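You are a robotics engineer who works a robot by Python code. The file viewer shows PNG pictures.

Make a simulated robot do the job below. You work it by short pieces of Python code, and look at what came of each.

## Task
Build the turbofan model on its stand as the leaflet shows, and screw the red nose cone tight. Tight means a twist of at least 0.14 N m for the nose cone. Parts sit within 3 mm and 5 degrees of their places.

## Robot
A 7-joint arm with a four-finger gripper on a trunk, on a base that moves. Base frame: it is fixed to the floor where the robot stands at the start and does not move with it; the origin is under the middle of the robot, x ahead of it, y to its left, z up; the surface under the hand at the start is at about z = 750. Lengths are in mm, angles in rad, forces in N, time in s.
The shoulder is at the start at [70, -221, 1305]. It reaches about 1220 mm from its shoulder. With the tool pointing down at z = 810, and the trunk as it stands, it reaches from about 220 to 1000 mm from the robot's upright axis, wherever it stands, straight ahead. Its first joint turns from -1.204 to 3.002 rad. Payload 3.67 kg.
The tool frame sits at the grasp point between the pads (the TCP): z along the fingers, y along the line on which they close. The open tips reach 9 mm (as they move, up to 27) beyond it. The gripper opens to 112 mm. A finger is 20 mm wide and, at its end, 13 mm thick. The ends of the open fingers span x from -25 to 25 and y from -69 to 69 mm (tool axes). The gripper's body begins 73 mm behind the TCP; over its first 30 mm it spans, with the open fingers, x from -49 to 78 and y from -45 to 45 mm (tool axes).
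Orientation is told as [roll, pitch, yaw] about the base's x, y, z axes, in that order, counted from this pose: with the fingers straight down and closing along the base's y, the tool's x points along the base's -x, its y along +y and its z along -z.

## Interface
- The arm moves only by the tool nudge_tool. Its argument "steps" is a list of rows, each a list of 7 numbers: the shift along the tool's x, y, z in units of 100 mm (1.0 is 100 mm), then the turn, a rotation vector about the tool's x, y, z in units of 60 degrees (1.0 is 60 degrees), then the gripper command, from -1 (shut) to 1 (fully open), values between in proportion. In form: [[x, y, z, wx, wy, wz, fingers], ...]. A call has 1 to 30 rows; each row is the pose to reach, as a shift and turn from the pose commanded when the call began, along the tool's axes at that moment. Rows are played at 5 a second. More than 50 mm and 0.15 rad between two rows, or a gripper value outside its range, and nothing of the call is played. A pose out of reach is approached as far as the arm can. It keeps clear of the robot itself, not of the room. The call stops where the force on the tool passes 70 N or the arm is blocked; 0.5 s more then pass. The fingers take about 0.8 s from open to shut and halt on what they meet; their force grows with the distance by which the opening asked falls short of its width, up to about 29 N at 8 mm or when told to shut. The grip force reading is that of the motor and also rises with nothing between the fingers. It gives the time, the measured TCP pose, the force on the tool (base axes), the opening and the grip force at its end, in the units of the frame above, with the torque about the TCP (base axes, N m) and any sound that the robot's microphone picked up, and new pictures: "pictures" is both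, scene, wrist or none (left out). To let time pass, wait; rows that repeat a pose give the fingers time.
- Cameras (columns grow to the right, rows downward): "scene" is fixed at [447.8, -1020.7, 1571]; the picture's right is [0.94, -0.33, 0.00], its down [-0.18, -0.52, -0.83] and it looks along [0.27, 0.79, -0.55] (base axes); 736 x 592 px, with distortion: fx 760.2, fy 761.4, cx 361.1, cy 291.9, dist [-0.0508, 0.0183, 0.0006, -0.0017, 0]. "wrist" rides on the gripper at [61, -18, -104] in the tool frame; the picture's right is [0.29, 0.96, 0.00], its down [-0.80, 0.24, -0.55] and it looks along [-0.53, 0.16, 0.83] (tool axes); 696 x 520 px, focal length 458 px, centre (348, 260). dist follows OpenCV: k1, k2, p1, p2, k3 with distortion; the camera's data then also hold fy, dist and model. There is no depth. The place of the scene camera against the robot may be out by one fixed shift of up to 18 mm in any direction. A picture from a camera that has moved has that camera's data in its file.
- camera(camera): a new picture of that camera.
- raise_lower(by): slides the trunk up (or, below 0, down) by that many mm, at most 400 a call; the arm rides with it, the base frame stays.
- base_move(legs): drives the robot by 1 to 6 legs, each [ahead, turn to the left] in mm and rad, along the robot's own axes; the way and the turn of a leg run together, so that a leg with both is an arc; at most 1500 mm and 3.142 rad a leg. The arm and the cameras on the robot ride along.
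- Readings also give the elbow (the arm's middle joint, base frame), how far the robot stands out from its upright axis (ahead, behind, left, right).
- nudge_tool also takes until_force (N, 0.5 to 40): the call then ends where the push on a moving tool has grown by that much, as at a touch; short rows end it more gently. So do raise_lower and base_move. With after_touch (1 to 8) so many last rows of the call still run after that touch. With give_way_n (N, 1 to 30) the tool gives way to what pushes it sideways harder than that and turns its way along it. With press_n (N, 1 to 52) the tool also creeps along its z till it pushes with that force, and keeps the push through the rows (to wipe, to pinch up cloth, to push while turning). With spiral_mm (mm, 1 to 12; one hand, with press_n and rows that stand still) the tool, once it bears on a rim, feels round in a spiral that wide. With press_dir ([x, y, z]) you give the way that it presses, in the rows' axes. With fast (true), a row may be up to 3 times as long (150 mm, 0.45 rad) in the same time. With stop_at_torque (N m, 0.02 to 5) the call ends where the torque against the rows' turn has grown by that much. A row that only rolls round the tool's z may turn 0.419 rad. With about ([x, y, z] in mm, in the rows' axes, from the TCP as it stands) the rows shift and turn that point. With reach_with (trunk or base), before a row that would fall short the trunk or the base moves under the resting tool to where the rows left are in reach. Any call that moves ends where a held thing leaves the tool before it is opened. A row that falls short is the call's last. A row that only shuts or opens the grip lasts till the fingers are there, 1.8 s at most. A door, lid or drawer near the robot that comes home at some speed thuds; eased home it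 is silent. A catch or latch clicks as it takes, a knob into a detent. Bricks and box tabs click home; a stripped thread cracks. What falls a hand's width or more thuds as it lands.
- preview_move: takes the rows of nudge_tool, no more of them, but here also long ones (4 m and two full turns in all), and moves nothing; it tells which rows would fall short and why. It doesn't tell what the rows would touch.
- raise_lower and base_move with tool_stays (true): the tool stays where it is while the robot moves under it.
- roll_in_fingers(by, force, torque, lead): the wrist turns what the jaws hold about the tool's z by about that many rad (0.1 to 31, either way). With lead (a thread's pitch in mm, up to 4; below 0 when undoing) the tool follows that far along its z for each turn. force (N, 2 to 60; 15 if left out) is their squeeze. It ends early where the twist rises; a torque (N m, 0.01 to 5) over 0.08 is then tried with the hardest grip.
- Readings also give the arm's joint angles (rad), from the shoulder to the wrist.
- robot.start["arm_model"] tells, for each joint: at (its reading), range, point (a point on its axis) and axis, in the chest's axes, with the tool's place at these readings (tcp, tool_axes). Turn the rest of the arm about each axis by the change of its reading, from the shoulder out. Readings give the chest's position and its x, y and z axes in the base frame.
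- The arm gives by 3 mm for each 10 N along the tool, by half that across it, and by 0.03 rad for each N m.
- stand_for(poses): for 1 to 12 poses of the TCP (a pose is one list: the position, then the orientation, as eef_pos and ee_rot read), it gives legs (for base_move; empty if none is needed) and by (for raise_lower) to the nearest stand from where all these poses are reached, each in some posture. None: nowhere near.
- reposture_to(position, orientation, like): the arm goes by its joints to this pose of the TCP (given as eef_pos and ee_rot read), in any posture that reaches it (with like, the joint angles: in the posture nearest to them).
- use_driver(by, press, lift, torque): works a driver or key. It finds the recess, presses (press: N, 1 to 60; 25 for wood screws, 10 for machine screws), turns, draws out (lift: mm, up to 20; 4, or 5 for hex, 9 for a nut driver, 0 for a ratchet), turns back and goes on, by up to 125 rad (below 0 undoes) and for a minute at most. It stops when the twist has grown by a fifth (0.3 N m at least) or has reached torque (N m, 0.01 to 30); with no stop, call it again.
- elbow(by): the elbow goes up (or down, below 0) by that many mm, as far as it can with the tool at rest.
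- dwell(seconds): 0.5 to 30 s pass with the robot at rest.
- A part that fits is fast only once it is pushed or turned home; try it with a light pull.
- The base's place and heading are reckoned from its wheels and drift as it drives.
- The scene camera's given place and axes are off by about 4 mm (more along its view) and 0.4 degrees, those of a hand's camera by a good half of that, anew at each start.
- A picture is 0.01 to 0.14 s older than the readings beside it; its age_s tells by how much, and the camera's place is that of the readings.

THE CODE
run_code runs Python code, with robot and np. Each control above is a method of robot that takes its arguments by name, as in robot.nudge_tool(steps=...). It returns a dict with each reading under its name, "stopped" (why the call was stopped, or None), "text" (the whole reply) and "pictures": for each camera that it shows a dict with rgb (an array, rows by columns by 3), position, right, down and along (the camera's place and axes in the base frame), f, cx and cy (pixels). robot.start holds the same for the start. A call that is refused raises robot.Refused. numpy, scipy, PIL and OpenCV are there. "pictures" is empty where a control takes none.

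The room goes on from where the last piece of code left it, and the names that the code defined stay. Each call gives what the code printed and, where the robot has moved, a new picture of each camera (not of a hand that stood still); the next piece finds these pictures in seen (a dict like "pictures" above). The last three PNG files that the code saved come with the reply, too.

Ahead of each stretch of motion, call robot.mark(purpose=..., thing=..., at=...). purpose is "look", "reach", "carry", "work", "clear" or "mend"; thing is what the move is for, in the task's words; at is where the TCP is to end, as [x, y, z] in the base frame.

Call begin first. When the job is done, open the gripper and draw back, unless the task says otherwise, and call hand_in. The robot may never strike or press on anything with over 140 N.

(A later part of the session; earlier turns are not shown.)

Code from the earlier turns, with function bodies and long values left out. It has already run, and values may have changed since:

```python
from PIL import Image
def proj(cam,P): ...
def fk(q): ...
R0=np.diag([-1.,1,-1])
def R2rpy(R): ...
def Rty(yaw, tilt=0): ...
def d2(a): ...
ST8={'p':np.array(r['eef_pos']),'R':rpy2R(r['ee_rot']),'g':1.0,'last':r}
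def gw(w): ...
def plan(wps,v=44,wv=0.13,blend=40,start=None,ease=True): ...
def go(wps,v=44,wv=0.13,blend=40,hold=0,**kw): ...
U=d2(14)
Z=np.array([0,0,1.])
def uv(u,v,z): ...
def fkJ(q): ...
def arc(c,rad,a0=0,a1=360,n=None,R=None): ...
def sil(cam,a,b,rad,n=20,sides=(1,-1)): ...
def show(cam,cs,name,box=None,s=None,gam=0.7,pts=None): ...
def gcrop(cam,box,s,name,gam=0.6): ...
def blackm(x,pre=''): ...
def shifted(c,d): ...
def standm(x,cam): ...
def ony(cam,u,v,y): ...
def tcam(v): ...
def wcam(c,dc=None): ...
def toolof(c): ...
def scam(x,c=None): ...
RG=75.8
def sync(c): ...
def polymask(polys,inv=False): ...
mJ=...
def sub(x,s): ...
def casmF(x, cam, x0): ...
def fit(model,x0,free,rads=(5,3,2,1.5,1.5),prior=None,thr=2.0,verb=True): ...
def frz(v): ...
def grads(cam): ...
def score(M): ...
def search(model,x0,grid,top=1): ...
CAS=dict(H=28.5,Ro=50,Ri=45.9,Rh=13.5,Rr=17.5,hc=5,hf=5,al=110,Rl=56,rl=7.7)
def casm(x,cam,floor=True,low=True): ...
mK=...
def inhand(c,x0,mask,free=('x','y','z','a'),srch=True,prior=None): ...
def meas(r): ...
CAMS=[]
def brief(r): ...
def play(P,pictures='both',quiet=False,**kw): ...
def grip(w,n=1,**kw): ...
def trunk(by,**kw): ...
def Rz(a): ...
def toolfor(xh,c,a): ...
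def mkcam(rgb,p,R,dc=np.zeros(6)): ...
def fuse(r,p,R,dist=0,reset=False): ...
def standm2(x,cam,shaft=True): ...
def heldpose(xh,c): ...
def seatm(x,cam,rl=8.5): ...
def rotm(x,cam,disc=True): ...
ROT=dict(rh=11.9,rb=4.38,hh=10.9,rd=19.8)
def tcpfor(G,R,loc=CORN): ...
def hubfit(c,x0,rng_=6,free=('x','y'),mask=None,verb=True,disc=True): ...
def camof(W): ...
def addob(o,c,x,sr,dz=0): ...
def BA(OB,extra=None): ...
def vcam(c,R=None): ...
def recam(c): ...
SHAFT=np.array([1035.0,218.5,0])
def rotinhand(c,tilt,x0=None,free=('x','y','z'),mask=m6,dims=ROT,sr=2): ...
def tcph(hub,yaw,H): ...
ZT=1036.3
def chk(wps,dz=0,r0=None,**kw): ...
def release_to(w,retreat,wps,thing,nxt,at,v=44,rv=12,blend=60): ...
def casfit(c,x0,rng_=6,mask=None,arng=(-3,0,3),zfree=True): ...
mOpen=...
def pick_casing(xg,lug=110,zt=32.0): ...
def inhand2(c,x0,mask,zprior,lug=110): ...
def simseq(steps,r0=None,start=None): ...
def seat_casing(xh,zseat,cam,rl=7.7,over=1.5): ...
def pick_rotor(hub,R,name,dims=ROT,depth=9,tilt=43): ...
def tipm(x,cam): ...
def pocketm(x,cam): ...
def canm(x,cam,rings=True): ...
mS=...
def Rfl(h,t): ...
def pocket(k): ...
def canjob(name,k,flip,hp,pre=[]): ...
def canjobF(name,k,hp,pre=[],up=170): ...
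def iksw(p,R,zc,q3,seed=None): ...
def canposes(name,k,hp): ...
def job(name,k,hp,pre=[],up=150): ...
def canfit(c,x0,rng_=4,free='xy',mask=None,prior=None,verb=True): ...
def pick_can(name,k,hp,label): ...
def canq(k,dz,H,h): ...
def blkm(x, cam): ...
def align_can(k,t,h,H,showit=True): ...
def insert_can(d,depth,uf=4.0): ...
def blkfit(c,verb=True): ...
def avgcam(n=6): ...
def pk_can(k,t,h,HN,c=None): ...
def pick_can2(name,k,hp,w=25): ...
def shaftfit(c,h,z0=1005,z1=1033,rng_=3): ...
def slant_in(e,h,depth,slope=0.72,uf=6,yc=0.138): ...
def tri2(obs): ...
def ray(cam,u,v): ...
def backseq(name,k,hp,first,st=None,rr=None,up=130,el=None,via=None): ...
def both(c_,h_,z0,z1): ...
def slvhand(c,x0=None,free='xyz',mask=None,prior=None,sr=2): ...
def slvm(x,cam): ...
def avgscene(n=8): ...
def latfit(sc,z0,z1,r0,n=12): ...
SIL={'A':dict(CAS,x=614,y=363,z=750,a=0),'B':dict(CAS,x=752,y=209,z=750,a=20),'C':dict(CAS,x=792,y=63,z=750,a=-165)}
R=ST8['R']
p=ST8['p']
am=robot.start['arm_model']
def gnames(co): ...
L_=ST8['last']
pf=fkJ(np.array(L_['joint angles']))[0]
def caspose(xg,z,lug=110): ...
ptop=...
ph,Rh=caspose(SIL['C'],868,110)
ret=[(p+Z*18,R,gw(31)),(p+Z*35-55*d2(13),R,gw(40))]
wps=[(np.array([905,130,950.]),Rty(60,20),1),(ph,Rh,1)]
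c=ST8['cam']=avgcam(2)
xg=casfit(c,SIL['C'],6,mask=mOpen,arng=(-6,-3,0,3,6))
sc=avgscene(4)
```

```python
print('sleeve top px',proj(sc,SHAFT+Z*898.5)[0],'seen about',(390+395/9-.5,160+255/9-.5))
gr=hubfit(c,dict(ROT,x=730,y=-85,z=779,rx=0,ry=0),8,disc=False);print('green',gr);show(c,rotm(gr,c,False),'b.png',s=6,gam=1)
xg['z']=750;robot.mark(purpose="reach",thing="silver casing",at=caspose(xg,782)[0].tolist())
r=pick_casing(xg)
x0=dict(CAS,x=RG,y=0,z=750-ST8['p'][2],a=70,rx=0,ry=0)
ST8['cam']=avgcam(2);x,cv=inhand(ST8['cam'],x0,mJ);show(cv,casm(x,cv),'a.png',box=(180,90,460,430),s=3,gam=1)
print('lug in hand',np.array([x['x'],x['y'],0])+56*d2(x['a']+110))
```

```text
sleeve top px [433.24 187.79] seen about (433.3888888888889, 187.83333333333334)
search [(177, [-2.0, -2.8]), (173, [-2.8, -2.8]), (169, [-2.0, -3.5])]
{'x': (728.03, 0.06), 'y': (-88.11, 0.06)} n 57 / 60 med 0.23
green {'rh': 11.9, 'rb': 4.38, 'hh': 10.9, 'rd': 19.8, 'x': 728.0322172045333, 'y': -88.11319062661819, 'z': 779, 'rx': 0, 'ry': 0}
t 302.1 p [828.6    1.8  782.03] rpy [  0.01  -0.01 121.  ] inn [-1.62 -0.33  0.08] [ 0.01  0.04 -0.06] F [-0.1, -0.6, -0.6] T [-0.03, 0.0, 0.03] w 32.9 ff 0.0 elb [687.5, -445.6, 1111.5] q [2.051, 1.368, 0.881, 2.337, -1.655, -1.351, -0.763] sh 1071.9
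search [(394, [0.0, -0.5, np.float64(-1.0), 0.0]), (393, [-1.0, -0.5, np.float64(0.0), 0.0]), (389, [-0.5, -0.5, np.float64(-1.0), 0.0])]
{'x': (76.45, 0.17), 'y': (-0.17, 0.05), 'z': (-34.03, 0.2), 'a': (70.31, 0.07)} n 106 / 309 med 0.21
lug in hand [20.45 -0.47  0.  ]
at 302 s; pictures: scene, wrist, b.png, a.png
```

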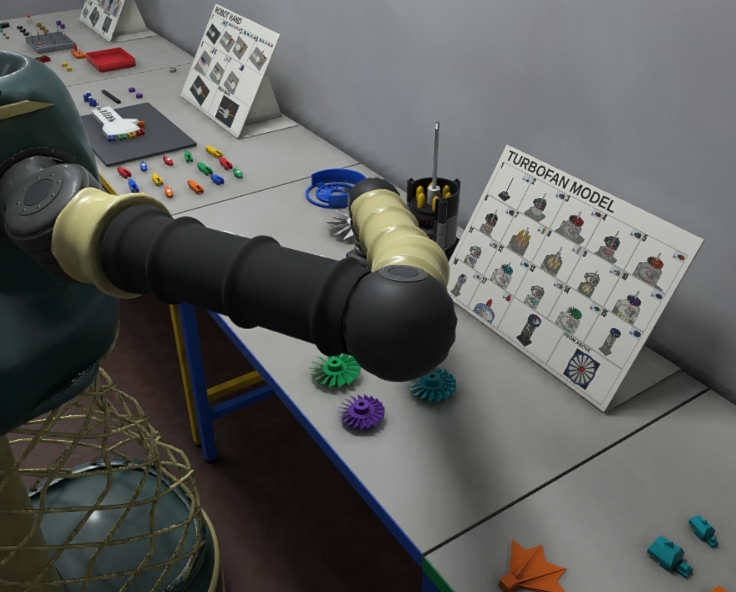

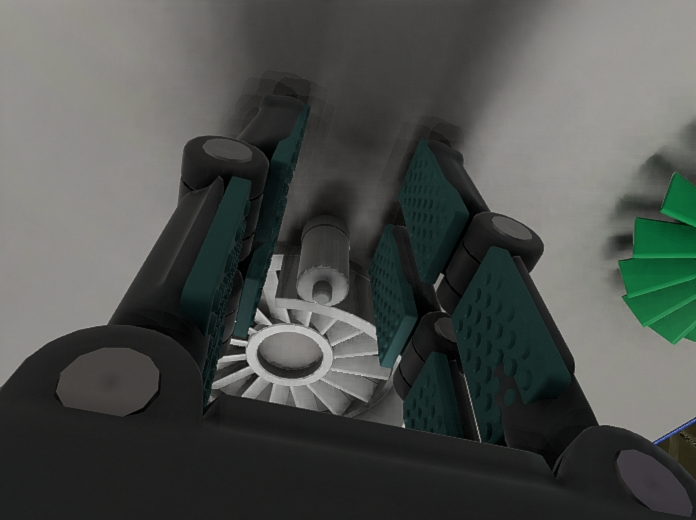

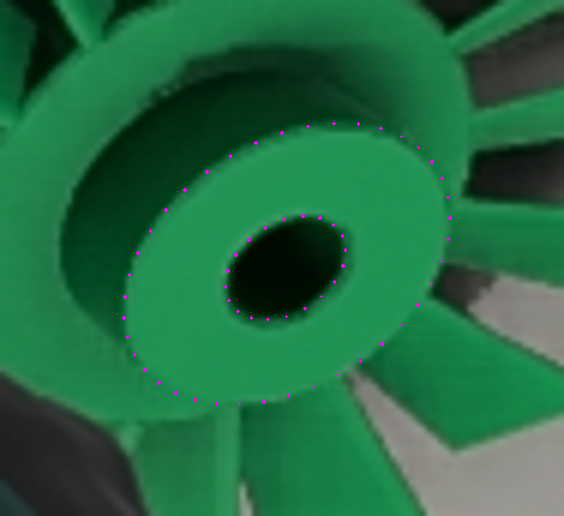

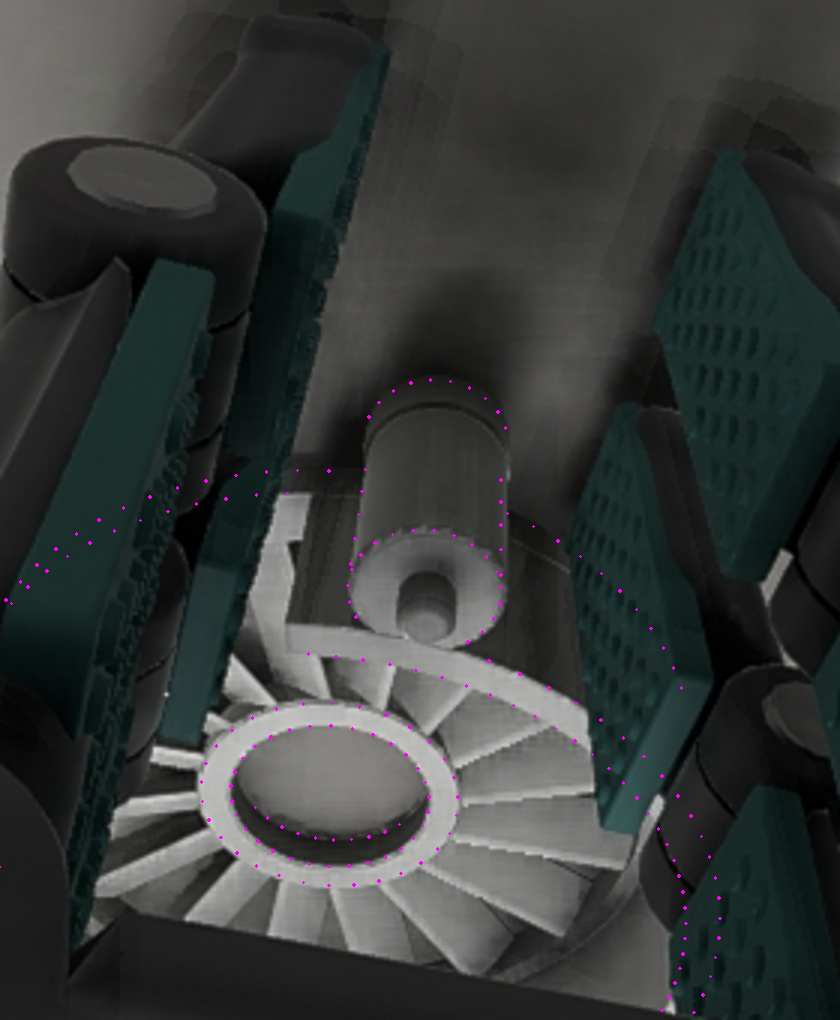

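```python
r=grip(None)
ST8['cam']=avgcam(3);xh,cv=inhand2(ST8['cam'],CAS,mK,-(ST8['p'][2]-750));print(xh);show(cv,casm(xh,cv),'a.png',box=(220,150,420,430),s=3.5,gam=1)
pq,Rq=toolfor(xh,SHAFT+Z*1050,13);print(pq,np.degrees(R2rpy(Rq)))
assert 14<r['grip_width']<17
robot.mark(purpose="carry",thing="silver casing",at=(pq-Z*151).tolist())
trunk(110)
p=ST8['p'];yw=np.degrees(R2rpy(ST8['R']))[2];yq=np.degrees(R2rpy(Rq))[2]
wps=[(np.array([880,90,1010.]),Rty(yw+(yq-yw)*0.33),None),(np.array([915,215,1082.]),Rty(yw+(yq-yw)*0.72),None),(pq,Rq,None)]
o=chk(wps,blend=60)
# clearance of the casing's rim from the shaft while it is lower than the tip
for a,b,g in plan(wps,blend=60):
    cc=a+b@R0@[xh['x'],xh['y'],xh['z']]
    if cc[2]<1046: print(round(np.linalg.norm((cc-SHAFT)[:2])),round(cc[2]),end='; ')
```

```text
t 302.7 p [828.42   1.61 781.94] rpy [  0.01  -0.01 120.99] inn [-0.62 -0.62 -0.29] [ 0.03  0.03 -0.04] F [0.6, -0.3, -0.3] T [0.01, -0.02, -0.01] w 15.9 ff 28.6 elb [691.0, -442.1, 1113.1] q [2.051, 1.368, 0.88, 2.337, -1.655, -1.351, -0.764] sh 1071.9
   > mean force: [-0.14, -0.21, 0.08]
search [(218, [0.2, -0.5, np.float64(-0.5)]), (213, [-0.2, -0.5, np.float64(0.0)]), (211, [0.0, -1.0, np.float64(0.0)])]
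{'lx': (19.5, 0.13), 'ly': (-0.17, 0.09), 'z': (-31.88, 0.15), 'a': (69.6, 0.11)} n 72 / 309 med 0.29
{'H': 29, 'Ro': 50, 'Ri': 45.9, 'Rh': 13.5, 'Rr': 17.5, 'hc': 5, 'hf': 5, 'al': 110, 'Rl': 56, 'rl': 7.7, 'lx': 19.497642456327565, 'ly': -0.1680624703579901, 'z': -31.88361495177626, 'a': 69.59863267856474, 'rx': 0, 'ry': 0, 'x': np.float64(75.49626843013739), 'y': np.float64(-0.5603494129800952)}
[ 993.91  281.84 1081.88] [  0.    0.  -56.6]
t 304.6 p [828.35   1.62 892.44] rpy [  0.02  -0.02 120.99] inn [-0.22  0.05  1.59] [0.01 0.08 0.01] F [-0.1, 0.4, -0.1] T [-0.04, -0.03, 0.0] w 15.9 ff 28.6 elb [691.3, -445.9, 1225.7] q [2.056, 1.368, 0.876, 2.337, -1.653, -1.351, -0.764] sh 1182.6
26 rows; elbow max (762, -349, 1417) min (567, -596, 1228) end (762, -349, 1417) q [ 2.19  0.64  0.94  1.73 -1.11 -1.3   2.26] margins [0.76 1.04 1.55 0.18 1.23 0.6  0.74] err 0.0
277 869; 257 883; 237 897; 217 912; 198 926; 179 941; 161 955; 145 969; 129 980; 115 989; 103 996; 91 1004; 81 1011; 72 1018; 64 1026; 57 1033; 52 1041;
at 305 s; pictures: scene, wrist, a.png
```

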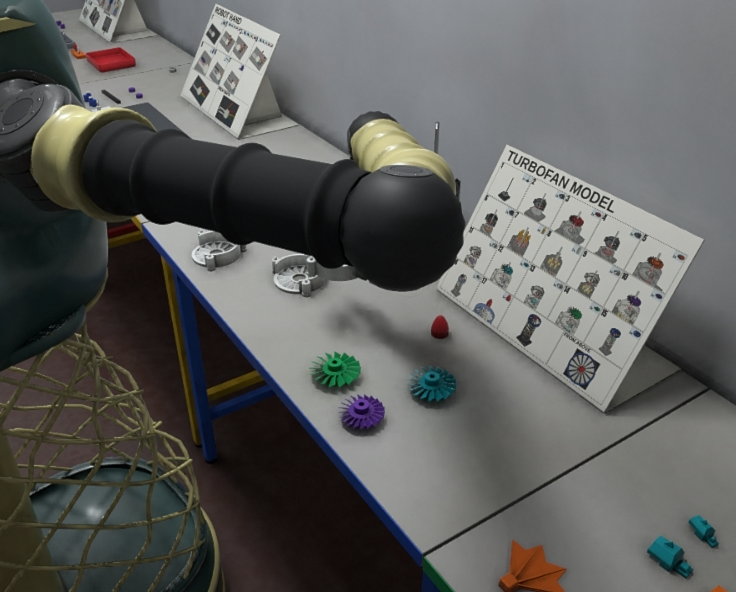

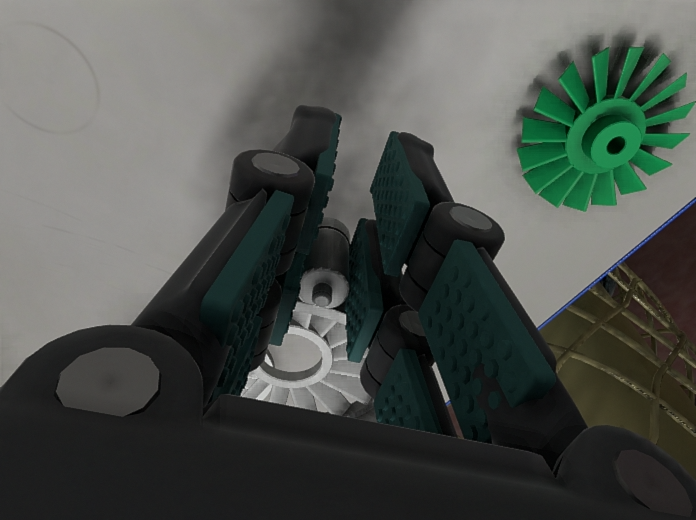

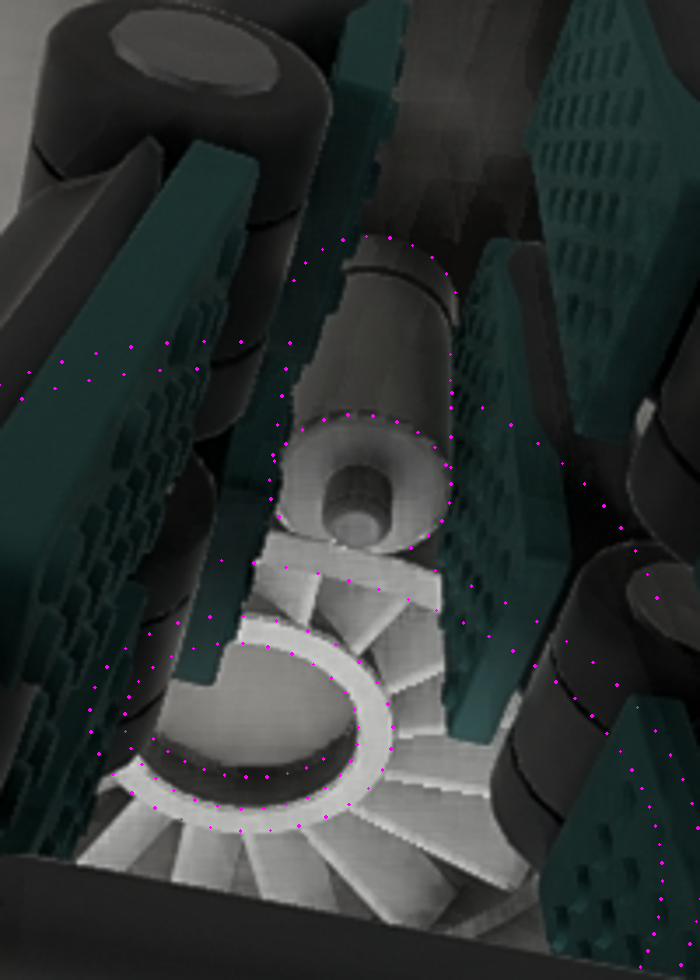

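```python
def caswps(xh,cs):
    # cs: list of (centre, hand yaw)
    return [(np.array(c_,float)-Rz(y_)@[xh['x'],xh['y'],xh['z']],Rty(y_),None) for c_,y_ in cs]
def casclear(xh,wps,**kw):
    out=[]
    for a,b,g in plan(wps,**kw):
        cc=a+b@R0@[xh['x'],xh['y'],xh['z']];out.append((round(np.linalg.norm((cc-SHAFT)[:2])),round(cc[2])))
    print('dist,z',[o_ for o_ in out if o_[0]<130])
f_=lambda t:yw+(yq-yw)*t
wps=caswps(xh,[([860,115,980],f_(0.25)),([925,165,1058],f_(0.5)),([990,200,1060],f_(0.75)),(SHAFT+Z*1050,yq)])
casclear(xh,wps,blend=50);o=chk(wps,blend=50)
r=go(wps,blend=50)
c=ST8['cam']=avgcam(2)
hp_=heldpose(xh,c);show(c,casm(hp_,c)+sil(c,SHAFT+Z*950,SHAFT+Z*ZT,3.9,12)+[arc(SHAFT+Z*ZT,3.2,n=12)],'a.png',box=(220,150,420,430),s=3.5,gam=1)
```

```text
dist,z [(118, 1056), (105, 1058), (91, 1059), (79, 1059), (68, 1059), (57, 1060), (48, 1059), (39, 1058), (30, 1057), (22, 1055), (15, 1053), (8, 1052), (3, 1051), (0, 1050)]
26 rows; elbow max (762, -348, 1418) min (563, -598, 1226) end (762, -348, 1418) q [ 2.19  0.64  0.94  1.73 -1.11 -1.3   2.26] margins [0.71 1.04 1.52 0.18 1.23 0.53 0.75] err 0.0
t 310.6 p [ 994.18  281.34 1081.59] rpy [ -0.    -0.03 -56.66] inn [ 0.59 -1.08 -0.64] [-0.17 -0.09 -0.37] F [0.6, -0.2, 0.3] T [0.05, 0.04, -0.01] w 15.9 ff 28.9 elb [823.8, -155.8, 1410.8] q [2.18, 0.649, 0.96, 1.73, -1.124, -1.312, 2.267] sh 1182.7
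at 311 s; pictures: scene, wrist, a.png
```

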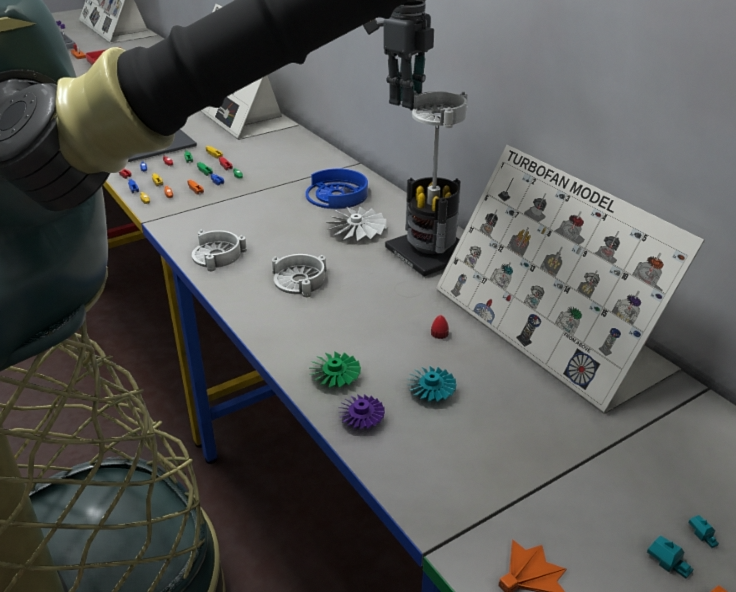

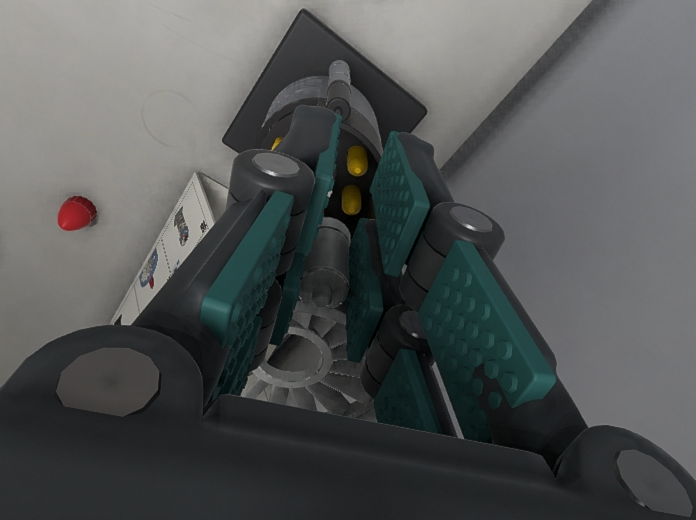

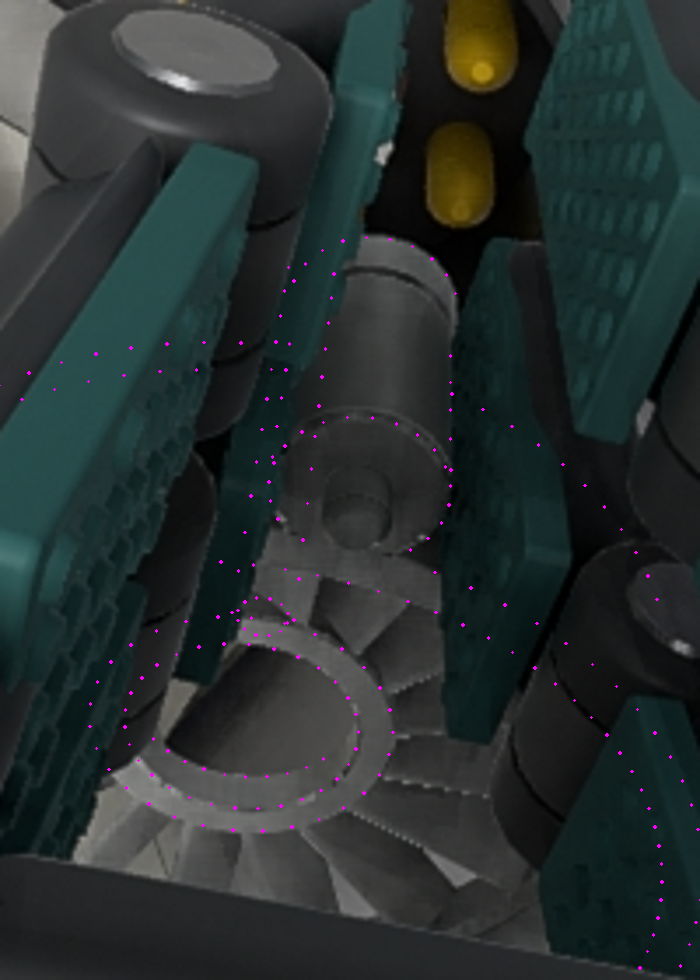

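```python
r=trunk(-125)
c=ST8['cam']=avgcam(4)
x0=dict(x=SHAFT[0]+0.8,y=SHAFT[1]+0.9,z=899,a=13)
show(c,seatm(x0,c,7.55),'a.png',box=(260,150,380,410),s=4,gam=0.5)
gcrop(c,(290,150,370,240),11,'b.png',0.45)
```

```text
t 312.7 p [993.94 281.28 957.02] rpy [ -0.    -0.06 -56.67] inn [-0.61 -0.16  1.11] [-0.16 -0.11 -0.06] F [-0.7, 0.1, -0.1] T [0.01, 0.03, 0.0] w 15.9 ff 29.1 elb [825.8, -155.2, 1289.8] q [2.175, 0.651, 0.96, 1.731, -1.127, -1.309, 2.267] sh 1060.5
at 313 s; pictures: scene, wrist, a.png, b.png
```

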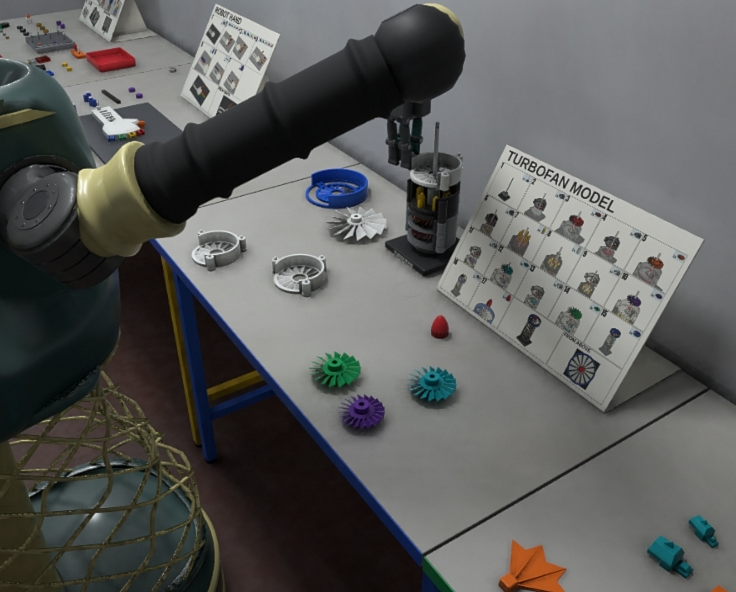

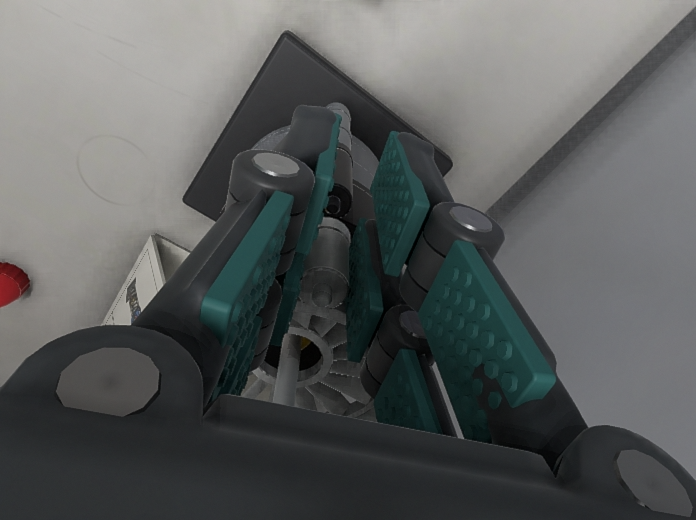

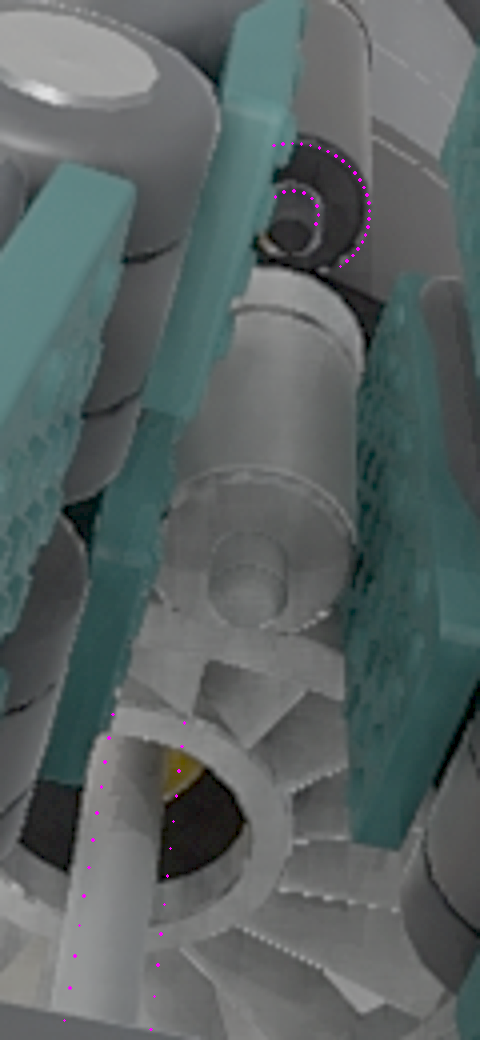

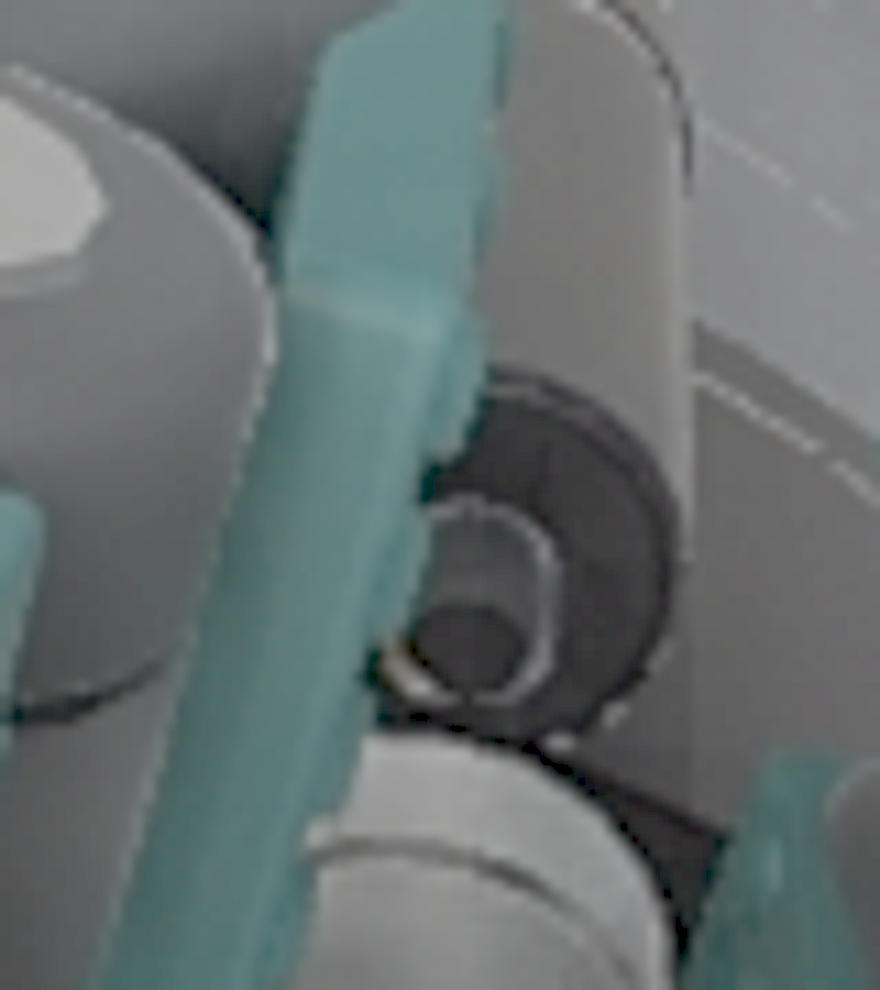

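```python
def lugm(x,cam,a0,a1,rl=7.5):
    L=np.array([x['x'],x['y'],x['z']]);w=cam['position']-L;aw=np.degrees(np.arctan2(w[1],w[0]))
    return [arc(L,x.get('rl',rl),aw+a0,aw+a1,24),arc(L+Z*x['hp'],x['rp'],n=16),arc(L,2.85,aw-60,aw+60,8)]
from PIL import ImageDraw
def polymask(pts):
    im=Image.new('L',(696,520),0);ImageDraw.Draw(im).polygon([tuple(q) for q in pts],fill=1);return np.array(im)>0
mL=polymask([(335,175),(358,175),(358,215),(338,217),(326,212),(330,197)])
hp_=heldpose(xh,c);Lh=np.array([hp_['x'],hp_['y'],hp_['z']+29])+56*d2(hp_['a']+110)
yh=fit(lambda x:[(c,lugm(x,c,-100,60),mK)],dict(x=Lh[0],y=Lh[1],z=Lh[2],hp=5,rp=2.0,rl=7.5),['x','y','hp','rp','rl'],rads=(2,1.5,1.2),thr=0.7)
Lb=SHAFT+np.array([0.8,0.9,899])+56*d2(123)
md=lambda x:[(c,lugm(x,c,-120,10),mL)]
yb=search(md,dict(x=Lb[0],y=Lb[1],z=899,hp=5,rp=2.0,rl=7.5),{'x':np.arange(-2,2.1,.25),'y':np.arange(-2,2.1,.25)})
yb=fit(md,yb,['x','y','hp','rp','rl'],rads=(1.5,1.2),thr=0.7)
show(c,lugm(yb,c,-120,10)+lugm(yh,c,-100,60),'a.png',box=(290,170,370,320),s=7,gam=0.5)
yaw=np.degrees(R2rpy(c['R']))[2]
print('held lug model-vs-casing fit',Rz(-yaw)@(np.array([yh['x'],yh['y'],yh['z']])-Lh))
print('black lug - held lug (hand)',Rz(-yaw)@np.array([yb['x']-yh['x'],yb['y']-yh['y'],yb['z']-yh['z']]))
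xs_,mod,es=shaftfit(c,yaw,925,965);print('held centre in hand',xh['x'],xh['y'],'black lug in hand',Rz(-yaw)@(np.array([yb['x'],yb['y'],0])-c['p']))
```

```text
{'x': (1004.56, 0.05), 'y': (264.77, 0.06), 'hp': (5.17, 0.14), 'rp': (2.01, 0.05), 'rl': (7.21, 0.06)} n 47 / 48 med 0.21
search [(126, [np.float64(-0.8), np.float64(0.5)]), (126, [np.float64(-0.5), np.float64(0.5)]), (125, [np.float64(-0.5), np.float64(0.2)])]
{'x': (1004.3, 0.08), 'y': (266.93, 0.11), 'hp': (5.7, 0.27), 'rp': (2.36, 0.09), 'rl': (7.65, 0.1)} n 38 / 48 med 0.19
held lug model-vs-casing fit [ 0.01 -0.01  0.  ]
black lug - held lug (hand) [ -1.95   0.96 -55.43]
search [(66, [-0.3]), (61, [-0.0]), (59, [-0.6])]
{'s': (-0.15, 0.05), 'r': (4.09, 0.05)} n 22 / 32 med 0.18
shaft in hand axes [75.01 -0.27]
held centre in hand 75.49626843013739 -0.5603494129800952 black lug in hand [  17.68    0.78 -957.02]
at 313 s; pictures: a.png
```

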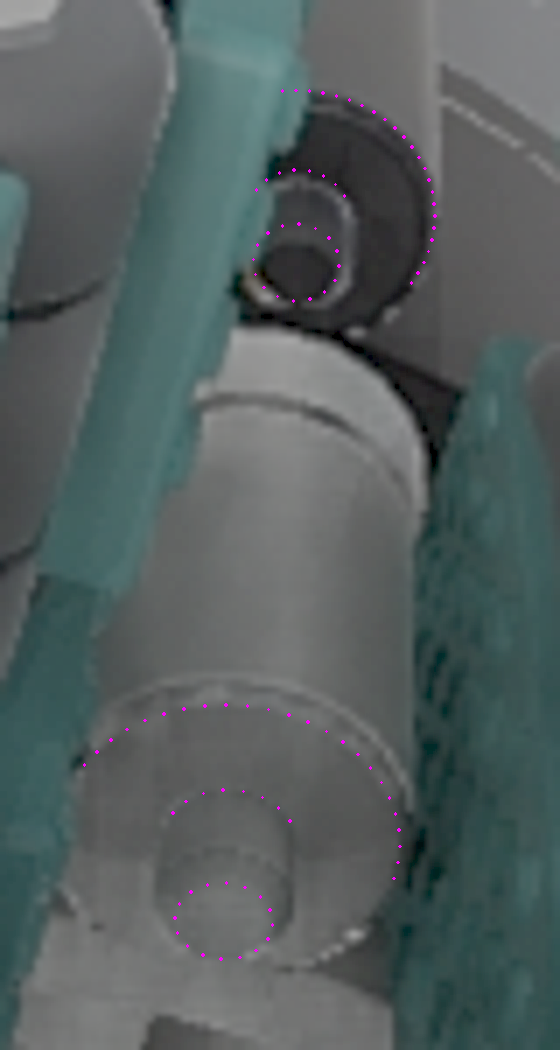

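```python
yb=dict(yb,hp=5.15,rp=2.0,rl=7.25);dv=d2(yaw)*0.7;yb['x']+=dv[0];yb['y']+=dv[1]
yb=fit(md,yb,['x','y'],rads=(1.0,0.8),thr=0.7)
show(c,lugm(yb,c,-120,10)+lugm(yh,c,-100,60),'a.png',box=(310,175,360,225),s=18,gam=0.5)
print('black lug - held lug (hand)',Rz(-yaw)@np.array([yb['x']-yh['x'],yb['y']-yh['y'],yb['z']-yh['z']]))
print('black lug',yb['x'],yb['y'],'implied centre',np.array([yb['x'],yb['y'],0])-56*d2(123))
```

```text
{'x': (1004.98, 0.06), 'y': (266.46, 0.06)} n 29 / 48 med 0.15
black lug - held lug (hand) [ -1.18   1.28 -55.43]
black lug 1004.982113705077 266.45651337860136 implied centre [1035.48  219.49    0.  ]
at 313 s; pictures: a.png
```

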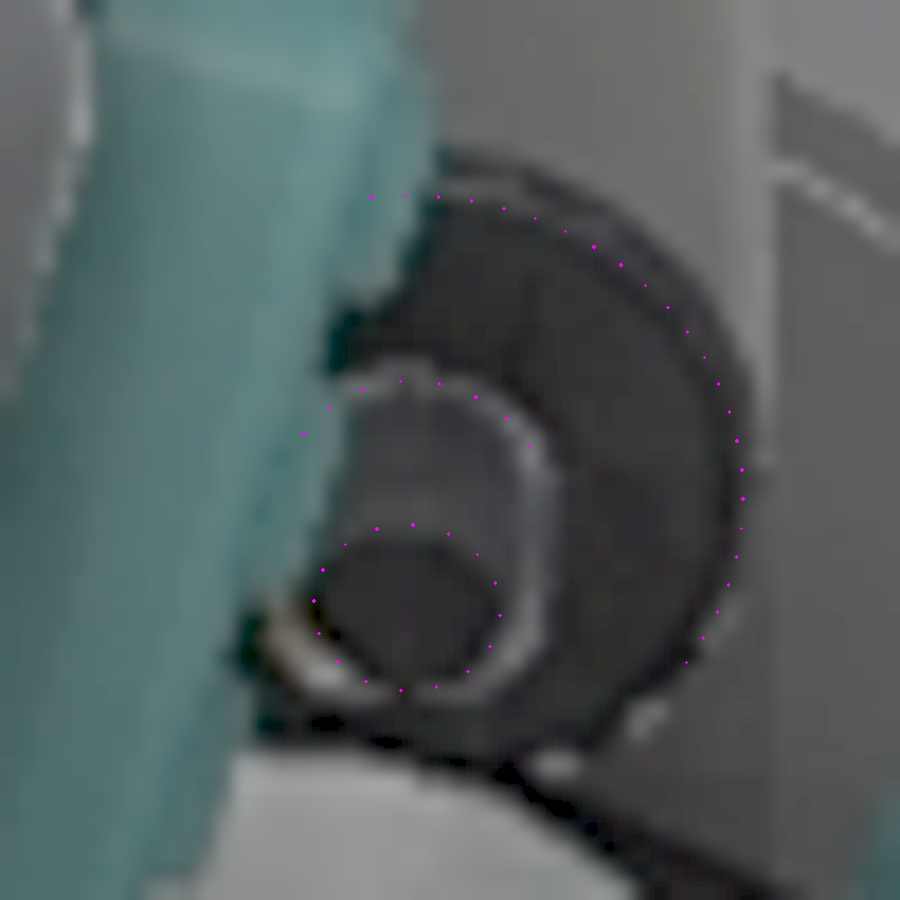

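```python
def seat2(xh,e,da,zseat,over=1.5,uf=5):
    yaw=np.degrees(R2rpy(ST8['R']))[2];Rn=Rty(yaw+da)
    pS=ST8['p']+Rz(yaw)@[e[0],e[1]-np.radians(da)*19.5,0];pS[2]=zseat-xh['z']
    P=plan([(pS+Z*9,Rn,None)],v=5,ease=False);P+=plan([(pS-Z*over,Rn,None)],v=1.7,ease=False,start=P[-1])
    r=play(P,until_force=uf);print('above seat',ST8['p']-pS)
    gcrop(ST8['cam'],(260,160,380,410),4,'b.png');dzp=(zseat-794)*0.45
    gcrop(avgscene(4),(385,int(160-dzp),480,int(270-dzp)),8,'c.png');return r
r=seat2(xh,(-1.1,1.25),0.2,899)
```

```text
t 315.6 p [994.42 283.45 932.57] rpy [ -0.07   0.01 -56.47] inn [0.09 0.6  3.2 ] [-0.03  0.06 -0.01] F [-0.5, -0.3, 1.6] T [0.04, 0.03, -0.04] w 15.9 ff 29.7 elb [832.6, -148.7, 1279.4] q [2.152, 0.646, 0.948, 1.737, -1.143, -1.281, 2.271] sh 1057.3
   > stopped in row 11: the force on the tool changed by as much as was asked; the commanded pose now lies on the row's line, as far along as the tool got
above seat [0.09 0.6  1.69]
at 316 s; pictures: scene, wrist, b.png, c.png
```

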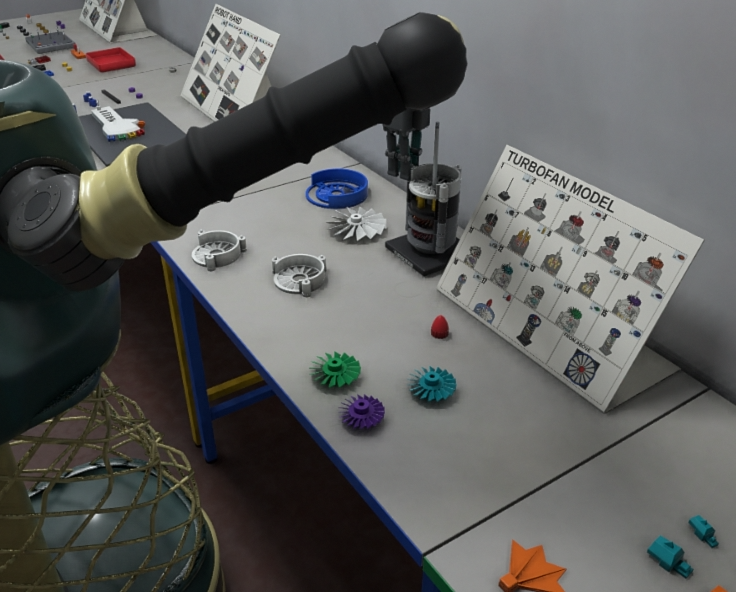

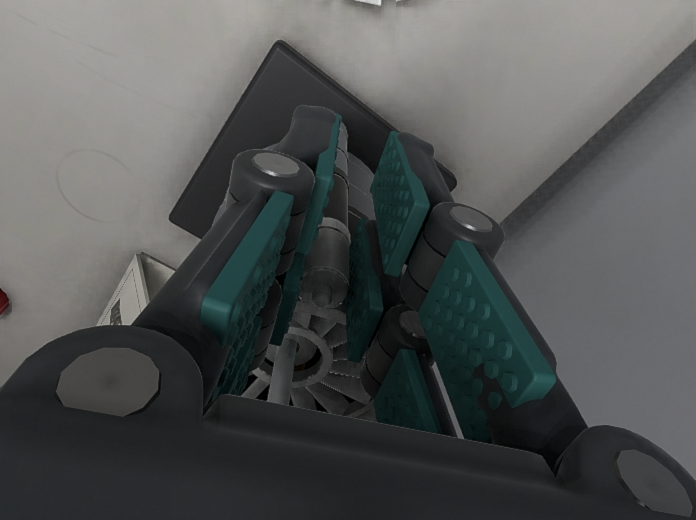

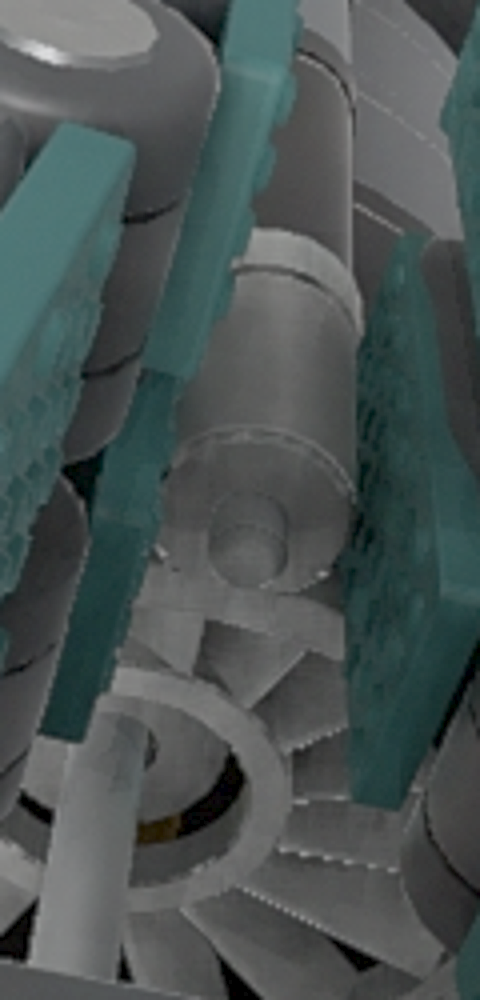

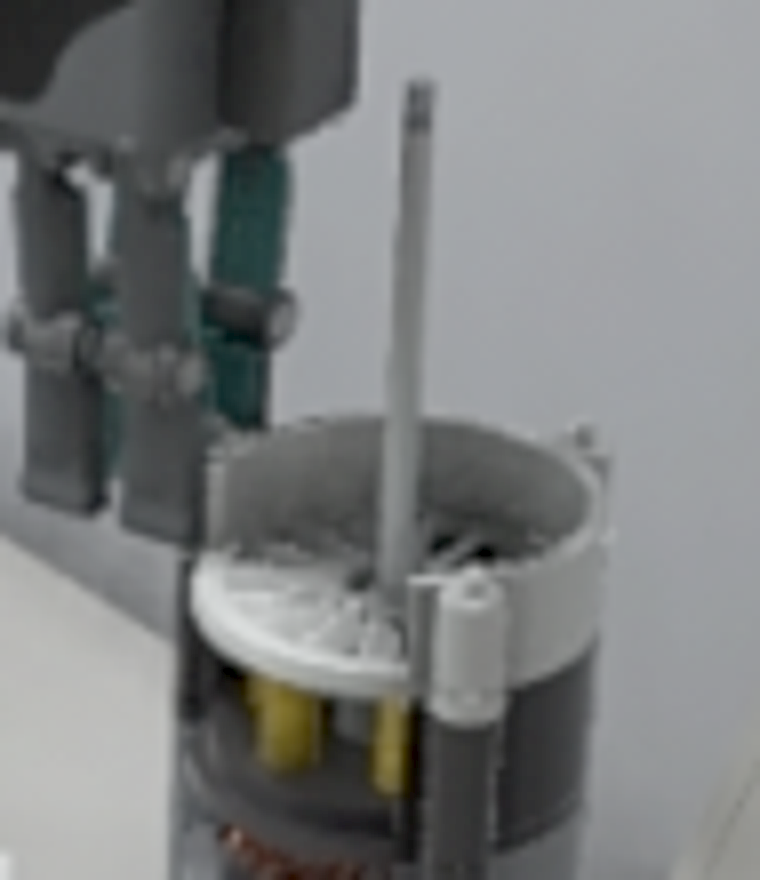

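```python
cS=[q for q in CAMS if abs(q['p'][1]+389)<2 and abs(q['p'][2]-849.7)<2][0]
pu=hubfit(cS,dict(ROT,x=737,y=-197,z=779,rx=0,ry=0),8,disc=False);print(pu);show(cS,rotm(pu,cS,False),'a.png',s=8,gam=0.7)
cY=[q for q in CAMS if abs(q['p'][1]+270.8)<2 and abs(q['p'][2]-803.3)<2][0]
te=hubfit(cY,dict(ROT,x=862.4,y=-176.3,z=779,rx=0,ry=0),5,disc=False);print(te)
PU=np.array([pu['x'],pu['y'],779.])
R=ST8['R'];p=ST8['p'];yaw=np.degrees(R2rpy(R))[2]
ret=[(p-24*d2(yaw)+Z*10,R,gw(28)),(p-45*d2(yaw)+Z*35,R,gw(34))]
Rq=Rty(13,43);top=tcpfor(SHAFT+Z*(1046+20),Rq)
for hp_ in (20,45,70):
    Rp=Rty(hp_,43);pp=tcpfor(PU-Z*9,Rp);print('== hp',hp_)
    wps=[(uv(920,0,990),Rty(-30,10),gw(36)),(uv(850,-230,950),Rty(hp_*0.5,22),gw(40)),(pp+Z*80+20*d2(hp_),Rp,gw(42)),(pp+Z*28,Rp,gw(42))]
    simseq([('go',ret+wps),('go',[(pp,Rp,None)]),('trunk',150),('go',[(uv(900,-220,1110),Rty(hp_*0.7+4,35),None),(top-50*U+Z*10,Rq,None),(top,Rq,None)]),('trunk',-130)])
```

```text
search [(202, [-0.5, 2.5]), (198, [0.2, 2.5]), (198, [-0.5, 3.2])]
{'x': (736.69, 0.08), 'y': (-194.3, 0.22)} n 59 / 60 med 0.4
{'rh': 11.9, 'rb': 4.38, 'hh': 10.9, 'rd': 19.8, 'x': 736.6871029415516, 'y': -194.30440132093744, 'z': 779, 'rx': 0, 'ry': 0}
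search [(72, [3.2, -5.0]), (71, [3.2, -4.2]), (69, [2.5, -4.2])]
{'x': (865.03, 0.22), 'y': (-181.64, 0.22)} n 22 / 60 med 0.42
{'rh': 11.9, 'rb': 4.38, 'hh': 10.9, 'rd': 19.8, 'x': 865.0340670644359, 'y': -181.63986833888364, 'z': 779, 'rx': 0, 'ry': 0}
== hp 20
19 rows; elbow max (721, -389, 1315) min (127, -473, 748) end (115, -474, 758) q [ 2.33  2.57  1.13  2.51 -2.   -1.38  0.15] margins [0.4  0.   1.39 0.   0.86 0.4  0.7 ] err 78.2
1 rows; elbow max (101, -476, 772) min (101, -476, 772) end (101, -476, 772) q [ 2.28  2.57  1.07  2.51 -2.06 -1.3   0.14] margins [0.69 0.   1.5  0.   0.8  0.71 2.87] err 68.5
trunk 150 elbow z 922.0
15 rows; elbow max (686, -463, 1422) min (112, -484, 923) end (705, -445, 1419) q [ 2.26  0.85  0.85  2.1  -2.08 -1.07  1.56] margins [0.38 0.02 1.52 0.   0.75 0.56 1.41] err 77.8
trunk -130 elbow z 1289.0
== hp 45
20 rows; elbow max (719, -391, 1316) min (133, -472, 742) end (133, -472, 742) q [ 2.39  2.57  1.16  2.51 -1.65 -1.45 -0.33] margins [0.42 0.   1.37 0.   1.11 0.48 0.7 ] err 18.1
1 rows; elbow max (122, -473, 751) min (122, -473, 751) end (122, -473, 751) q [ 2.35  2.57  1.11  2.51 -1.69 -1.39 -0.37] margins [0.61 0.   1.45 0.   1.17 0.62 2.63] err 9.8
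trunk 150 elbow z 901.0
15 rows; elbow max (686, -462, 1423) min (135, -484, 905) end (705, -444, 1420) q [ 2.26  0.85  0.84  2.1  -2.08 -1.07  1.56] margins [0.37 0.03 1.48 0.   0.78 0.63 1.4 ] err 9.4
trunk -130 elbow z 1290.0
== hp 70
23 rows; elbow max (723, -386, 1316) min (165, -504, 759) end (165, -504, 759) q [ 2.41  2.47  1.14  2.39 -1.38 -1.57 -0.71] margins [0.45 0.09 1.4  0.06 1.24 0.42 0.7 ] err 0.0
1 rows; elbow max (152, -494, 754) min (152, -494, 754) end (152, -494, 754) q [ 2.39  2.5   1.09  2.37 -1.43 -1.54 -0.76] margins [0.58 0.06 1.47 0.14 1.44 0.47 2.24] err 0.0
trunk 150 elbow z 904.0
16 rows; elbow max (687, -463, 1419) min (171, -510, 913) end (706, -446, 1416) q [ 2.25  0.86  0.85  2.1  -2.08 -1.08  1.56] margins [0.39 0.11 1.49 0.11 0.78 0.49 1.41] err 0.0
trunk -130 elbow z 1286.0
at 316 s; pictures: a.png
```

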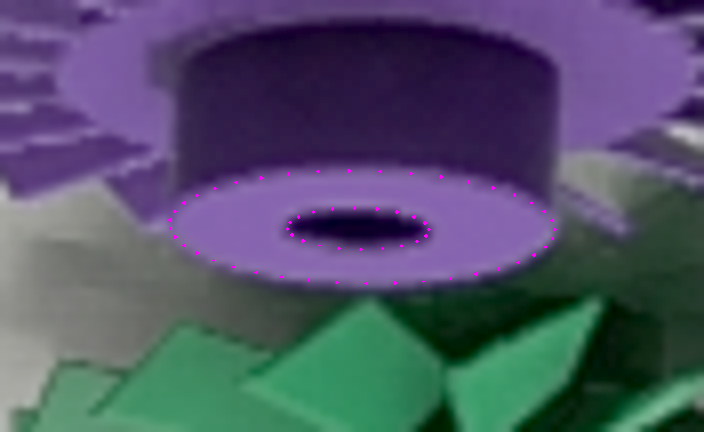

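```python
for el in (None,-120):
  for hp_ in (80,95):
    Rp=Rty(hp_,43);pp=tcpfor(PU-Z*9,Rp);print('== hp',hp_,el)
    w1=[(uv(930,10,990),Rty(-30,5),gw(36))]
    w2=[(uv(850,-230,950),Rty(hp_*0.5,20),gw(40)),(pp+Z*80+20*d2(hp_),Rp,gw(42)),(pp+Z*28,Rp,gw(42))]
    simseq(([('go',ret+w1),('elbow',el),('go',w2)] if el else [('go',ret+w1+w2)])+[('go',[(pp,Rp,None)]),('trunk',130),('go',[(uv(900,-220,1110),Rty(hp_*0.6+4,35),None),(top-50*U+Z*10,Rq,None),(top,Rq,None)]),('trunk',-110)])
```

```text
== hp 80 None
24 rows; elbow max (741, -369, 1306) min (176, -526, 782) end (176, -526, 782) q [ 2.38  2.41  1.12  2.33 -1.29 -1.6  -0.85] margins [0.51 0.15 1.41 0.09 1.3  0.39 0.7 ] err 0.0
1 rows; elbow max (165, -518, 777) min (165, -518, 777) end (165, -518, 777) q [ 2.37  2.44  1.07  2.32 -1.33 -1.57 -0.9 ] margins [0.6  0.13 1.49 0.19 1.53 0.43 2.1 ] err 0.0
trunk 130 elbow z 907.0
16 rows; elbow max (685, -471, 1390) min (181, -531, 916) end (703, -454, 1388) q [ 2.24  0.88  0.92  2.1  -2.05 -1.12  1.51] margins [0.47 0.17 1.5  0.14 0.81 0.47 1.46] err 0.0
trunk -110 elbow z 1278.0
== hp 95 None
26 rows; elbow max (741, -369, 1306) min (203, -553, 807) end (203, -553, 807) q [ 2.37  2.32  1.08  2.26 -1.19 -1.68 -1.05] margins [0.53 0.24 1.45 0.14 1.34 0.32 0.7 ] err 0.0
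1 rows; elbow max (193, -547, 803) min (193, -547, 803) end (193, -547, 803) q [ 2.36  2.34  1.03  2.25 -1.23 -1.65 -1.1 ] margins [0.61 0.22 1.53 0.26 1.63 0.35 1.9 ] err 0.0
trunk 130 elbow z 933.0
17 rows; elbow max (686, -473, 1384) min (209, -557, 942) end (704, -457, 1382) q [ 2.22  0.89  0.94  2.1  -2.05 -1.13  1.5 ] margins [0.5  0.26 1.54 0.21 0.81 0.4  1.46] err 0.0
trunk -110 elbow z 1272.0
== hp 80 -120
7 rows; elbow max (722, -396, 1307) min (772, -337, 1284) end (716, -404, 1306) q [ 2.3   0.76  0.99  2.01 -1.2  -1.37  1.99] margins [0.67 1.   1.58 0.5  1.66 0.64 0.69] err 0.0
elbow -120 [ 1.94  0.85  1.44  2.01 -1.37 -1.64  2.07] 1185.0
19 rows; elbow max (746, -443, 1182) min (136, -574, 920) end (136, -574, 920) q [ 1.98  2.29  1.25  2.33 -1.17 -1.29 -0.96] margins [0.97 0.27 1.12 0.09 1.29 0.37 1.  ] err 0.0
1 rows; elbow max (133, -572, 918) min (133, -572, 918) end (133, -572, 918) q [ 1.97  2.3   1.18  2.32 -1.2  -1.26 -1.  ] margins [0.99 0.26 1.38 0.19 1.66 0.75 2.  ] err 0.0
trunk 130 elbow z 1048.0
16 rows; elbow max (705, -494, 1290) min (150, -582, 1055) end (721, -479, 1289) q [ 1.92  0.98  1.32  2.1  -2.12 -1.32  1.39] margins [0.95 0.3  1.21 0.14 0.74 0.64 1.57] err 0.0
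trunk -110 elbow z 1179.0
== hp 95 -120
7 rows; elbow max (722, -396, 1307) min (772, -337, 1284) end (716, -404, 1306) q [ 2.3   0.76  0.99  2.01 -1.2  -1.37  1.99] margins [0.67 1.   1.58 0.5  1.66 0.64 0.69] err 0.0
elbow -120 [ 1.94  0.85  1.44  2.01 -1.37 -1.64  2.07] 1185.0
21 rows; elbow max (747, -442, 1182) min (173, -595, 939) end (173, -595, 939) q [ 1.96  2.21  1.24  2.26 -1.07 -1.4  -1.18] margins [0.99 0.36 1.11 0.14 1.31 0.37 1.  ] err 0.0
1 rows; elbow max (170, -594, 938) min (170, -594, 938) end (170, -594, 938) q [ 1.95  2.21  1.18  2.25 -1.1  -1.37 -1.22] margins [1.01 0.36 1.39 0.26 1.76 0.64 1.78] err 0.0
trunk 130 elbow z 1068.0
17 rows; elbow max (706, -494, 1288) min (186, -601, 1074) end (721, -480, 1286) q [ 1.91  0.98  1.33  2.1  -2.12 -1.32  1.39] margins [0.97 0.39 1.19 0.21 0.74 0.63 1.58] err 0.0
trunk -110 elbow z 1176.0
at 316 s; pictures: none, as the robot has not moved
```

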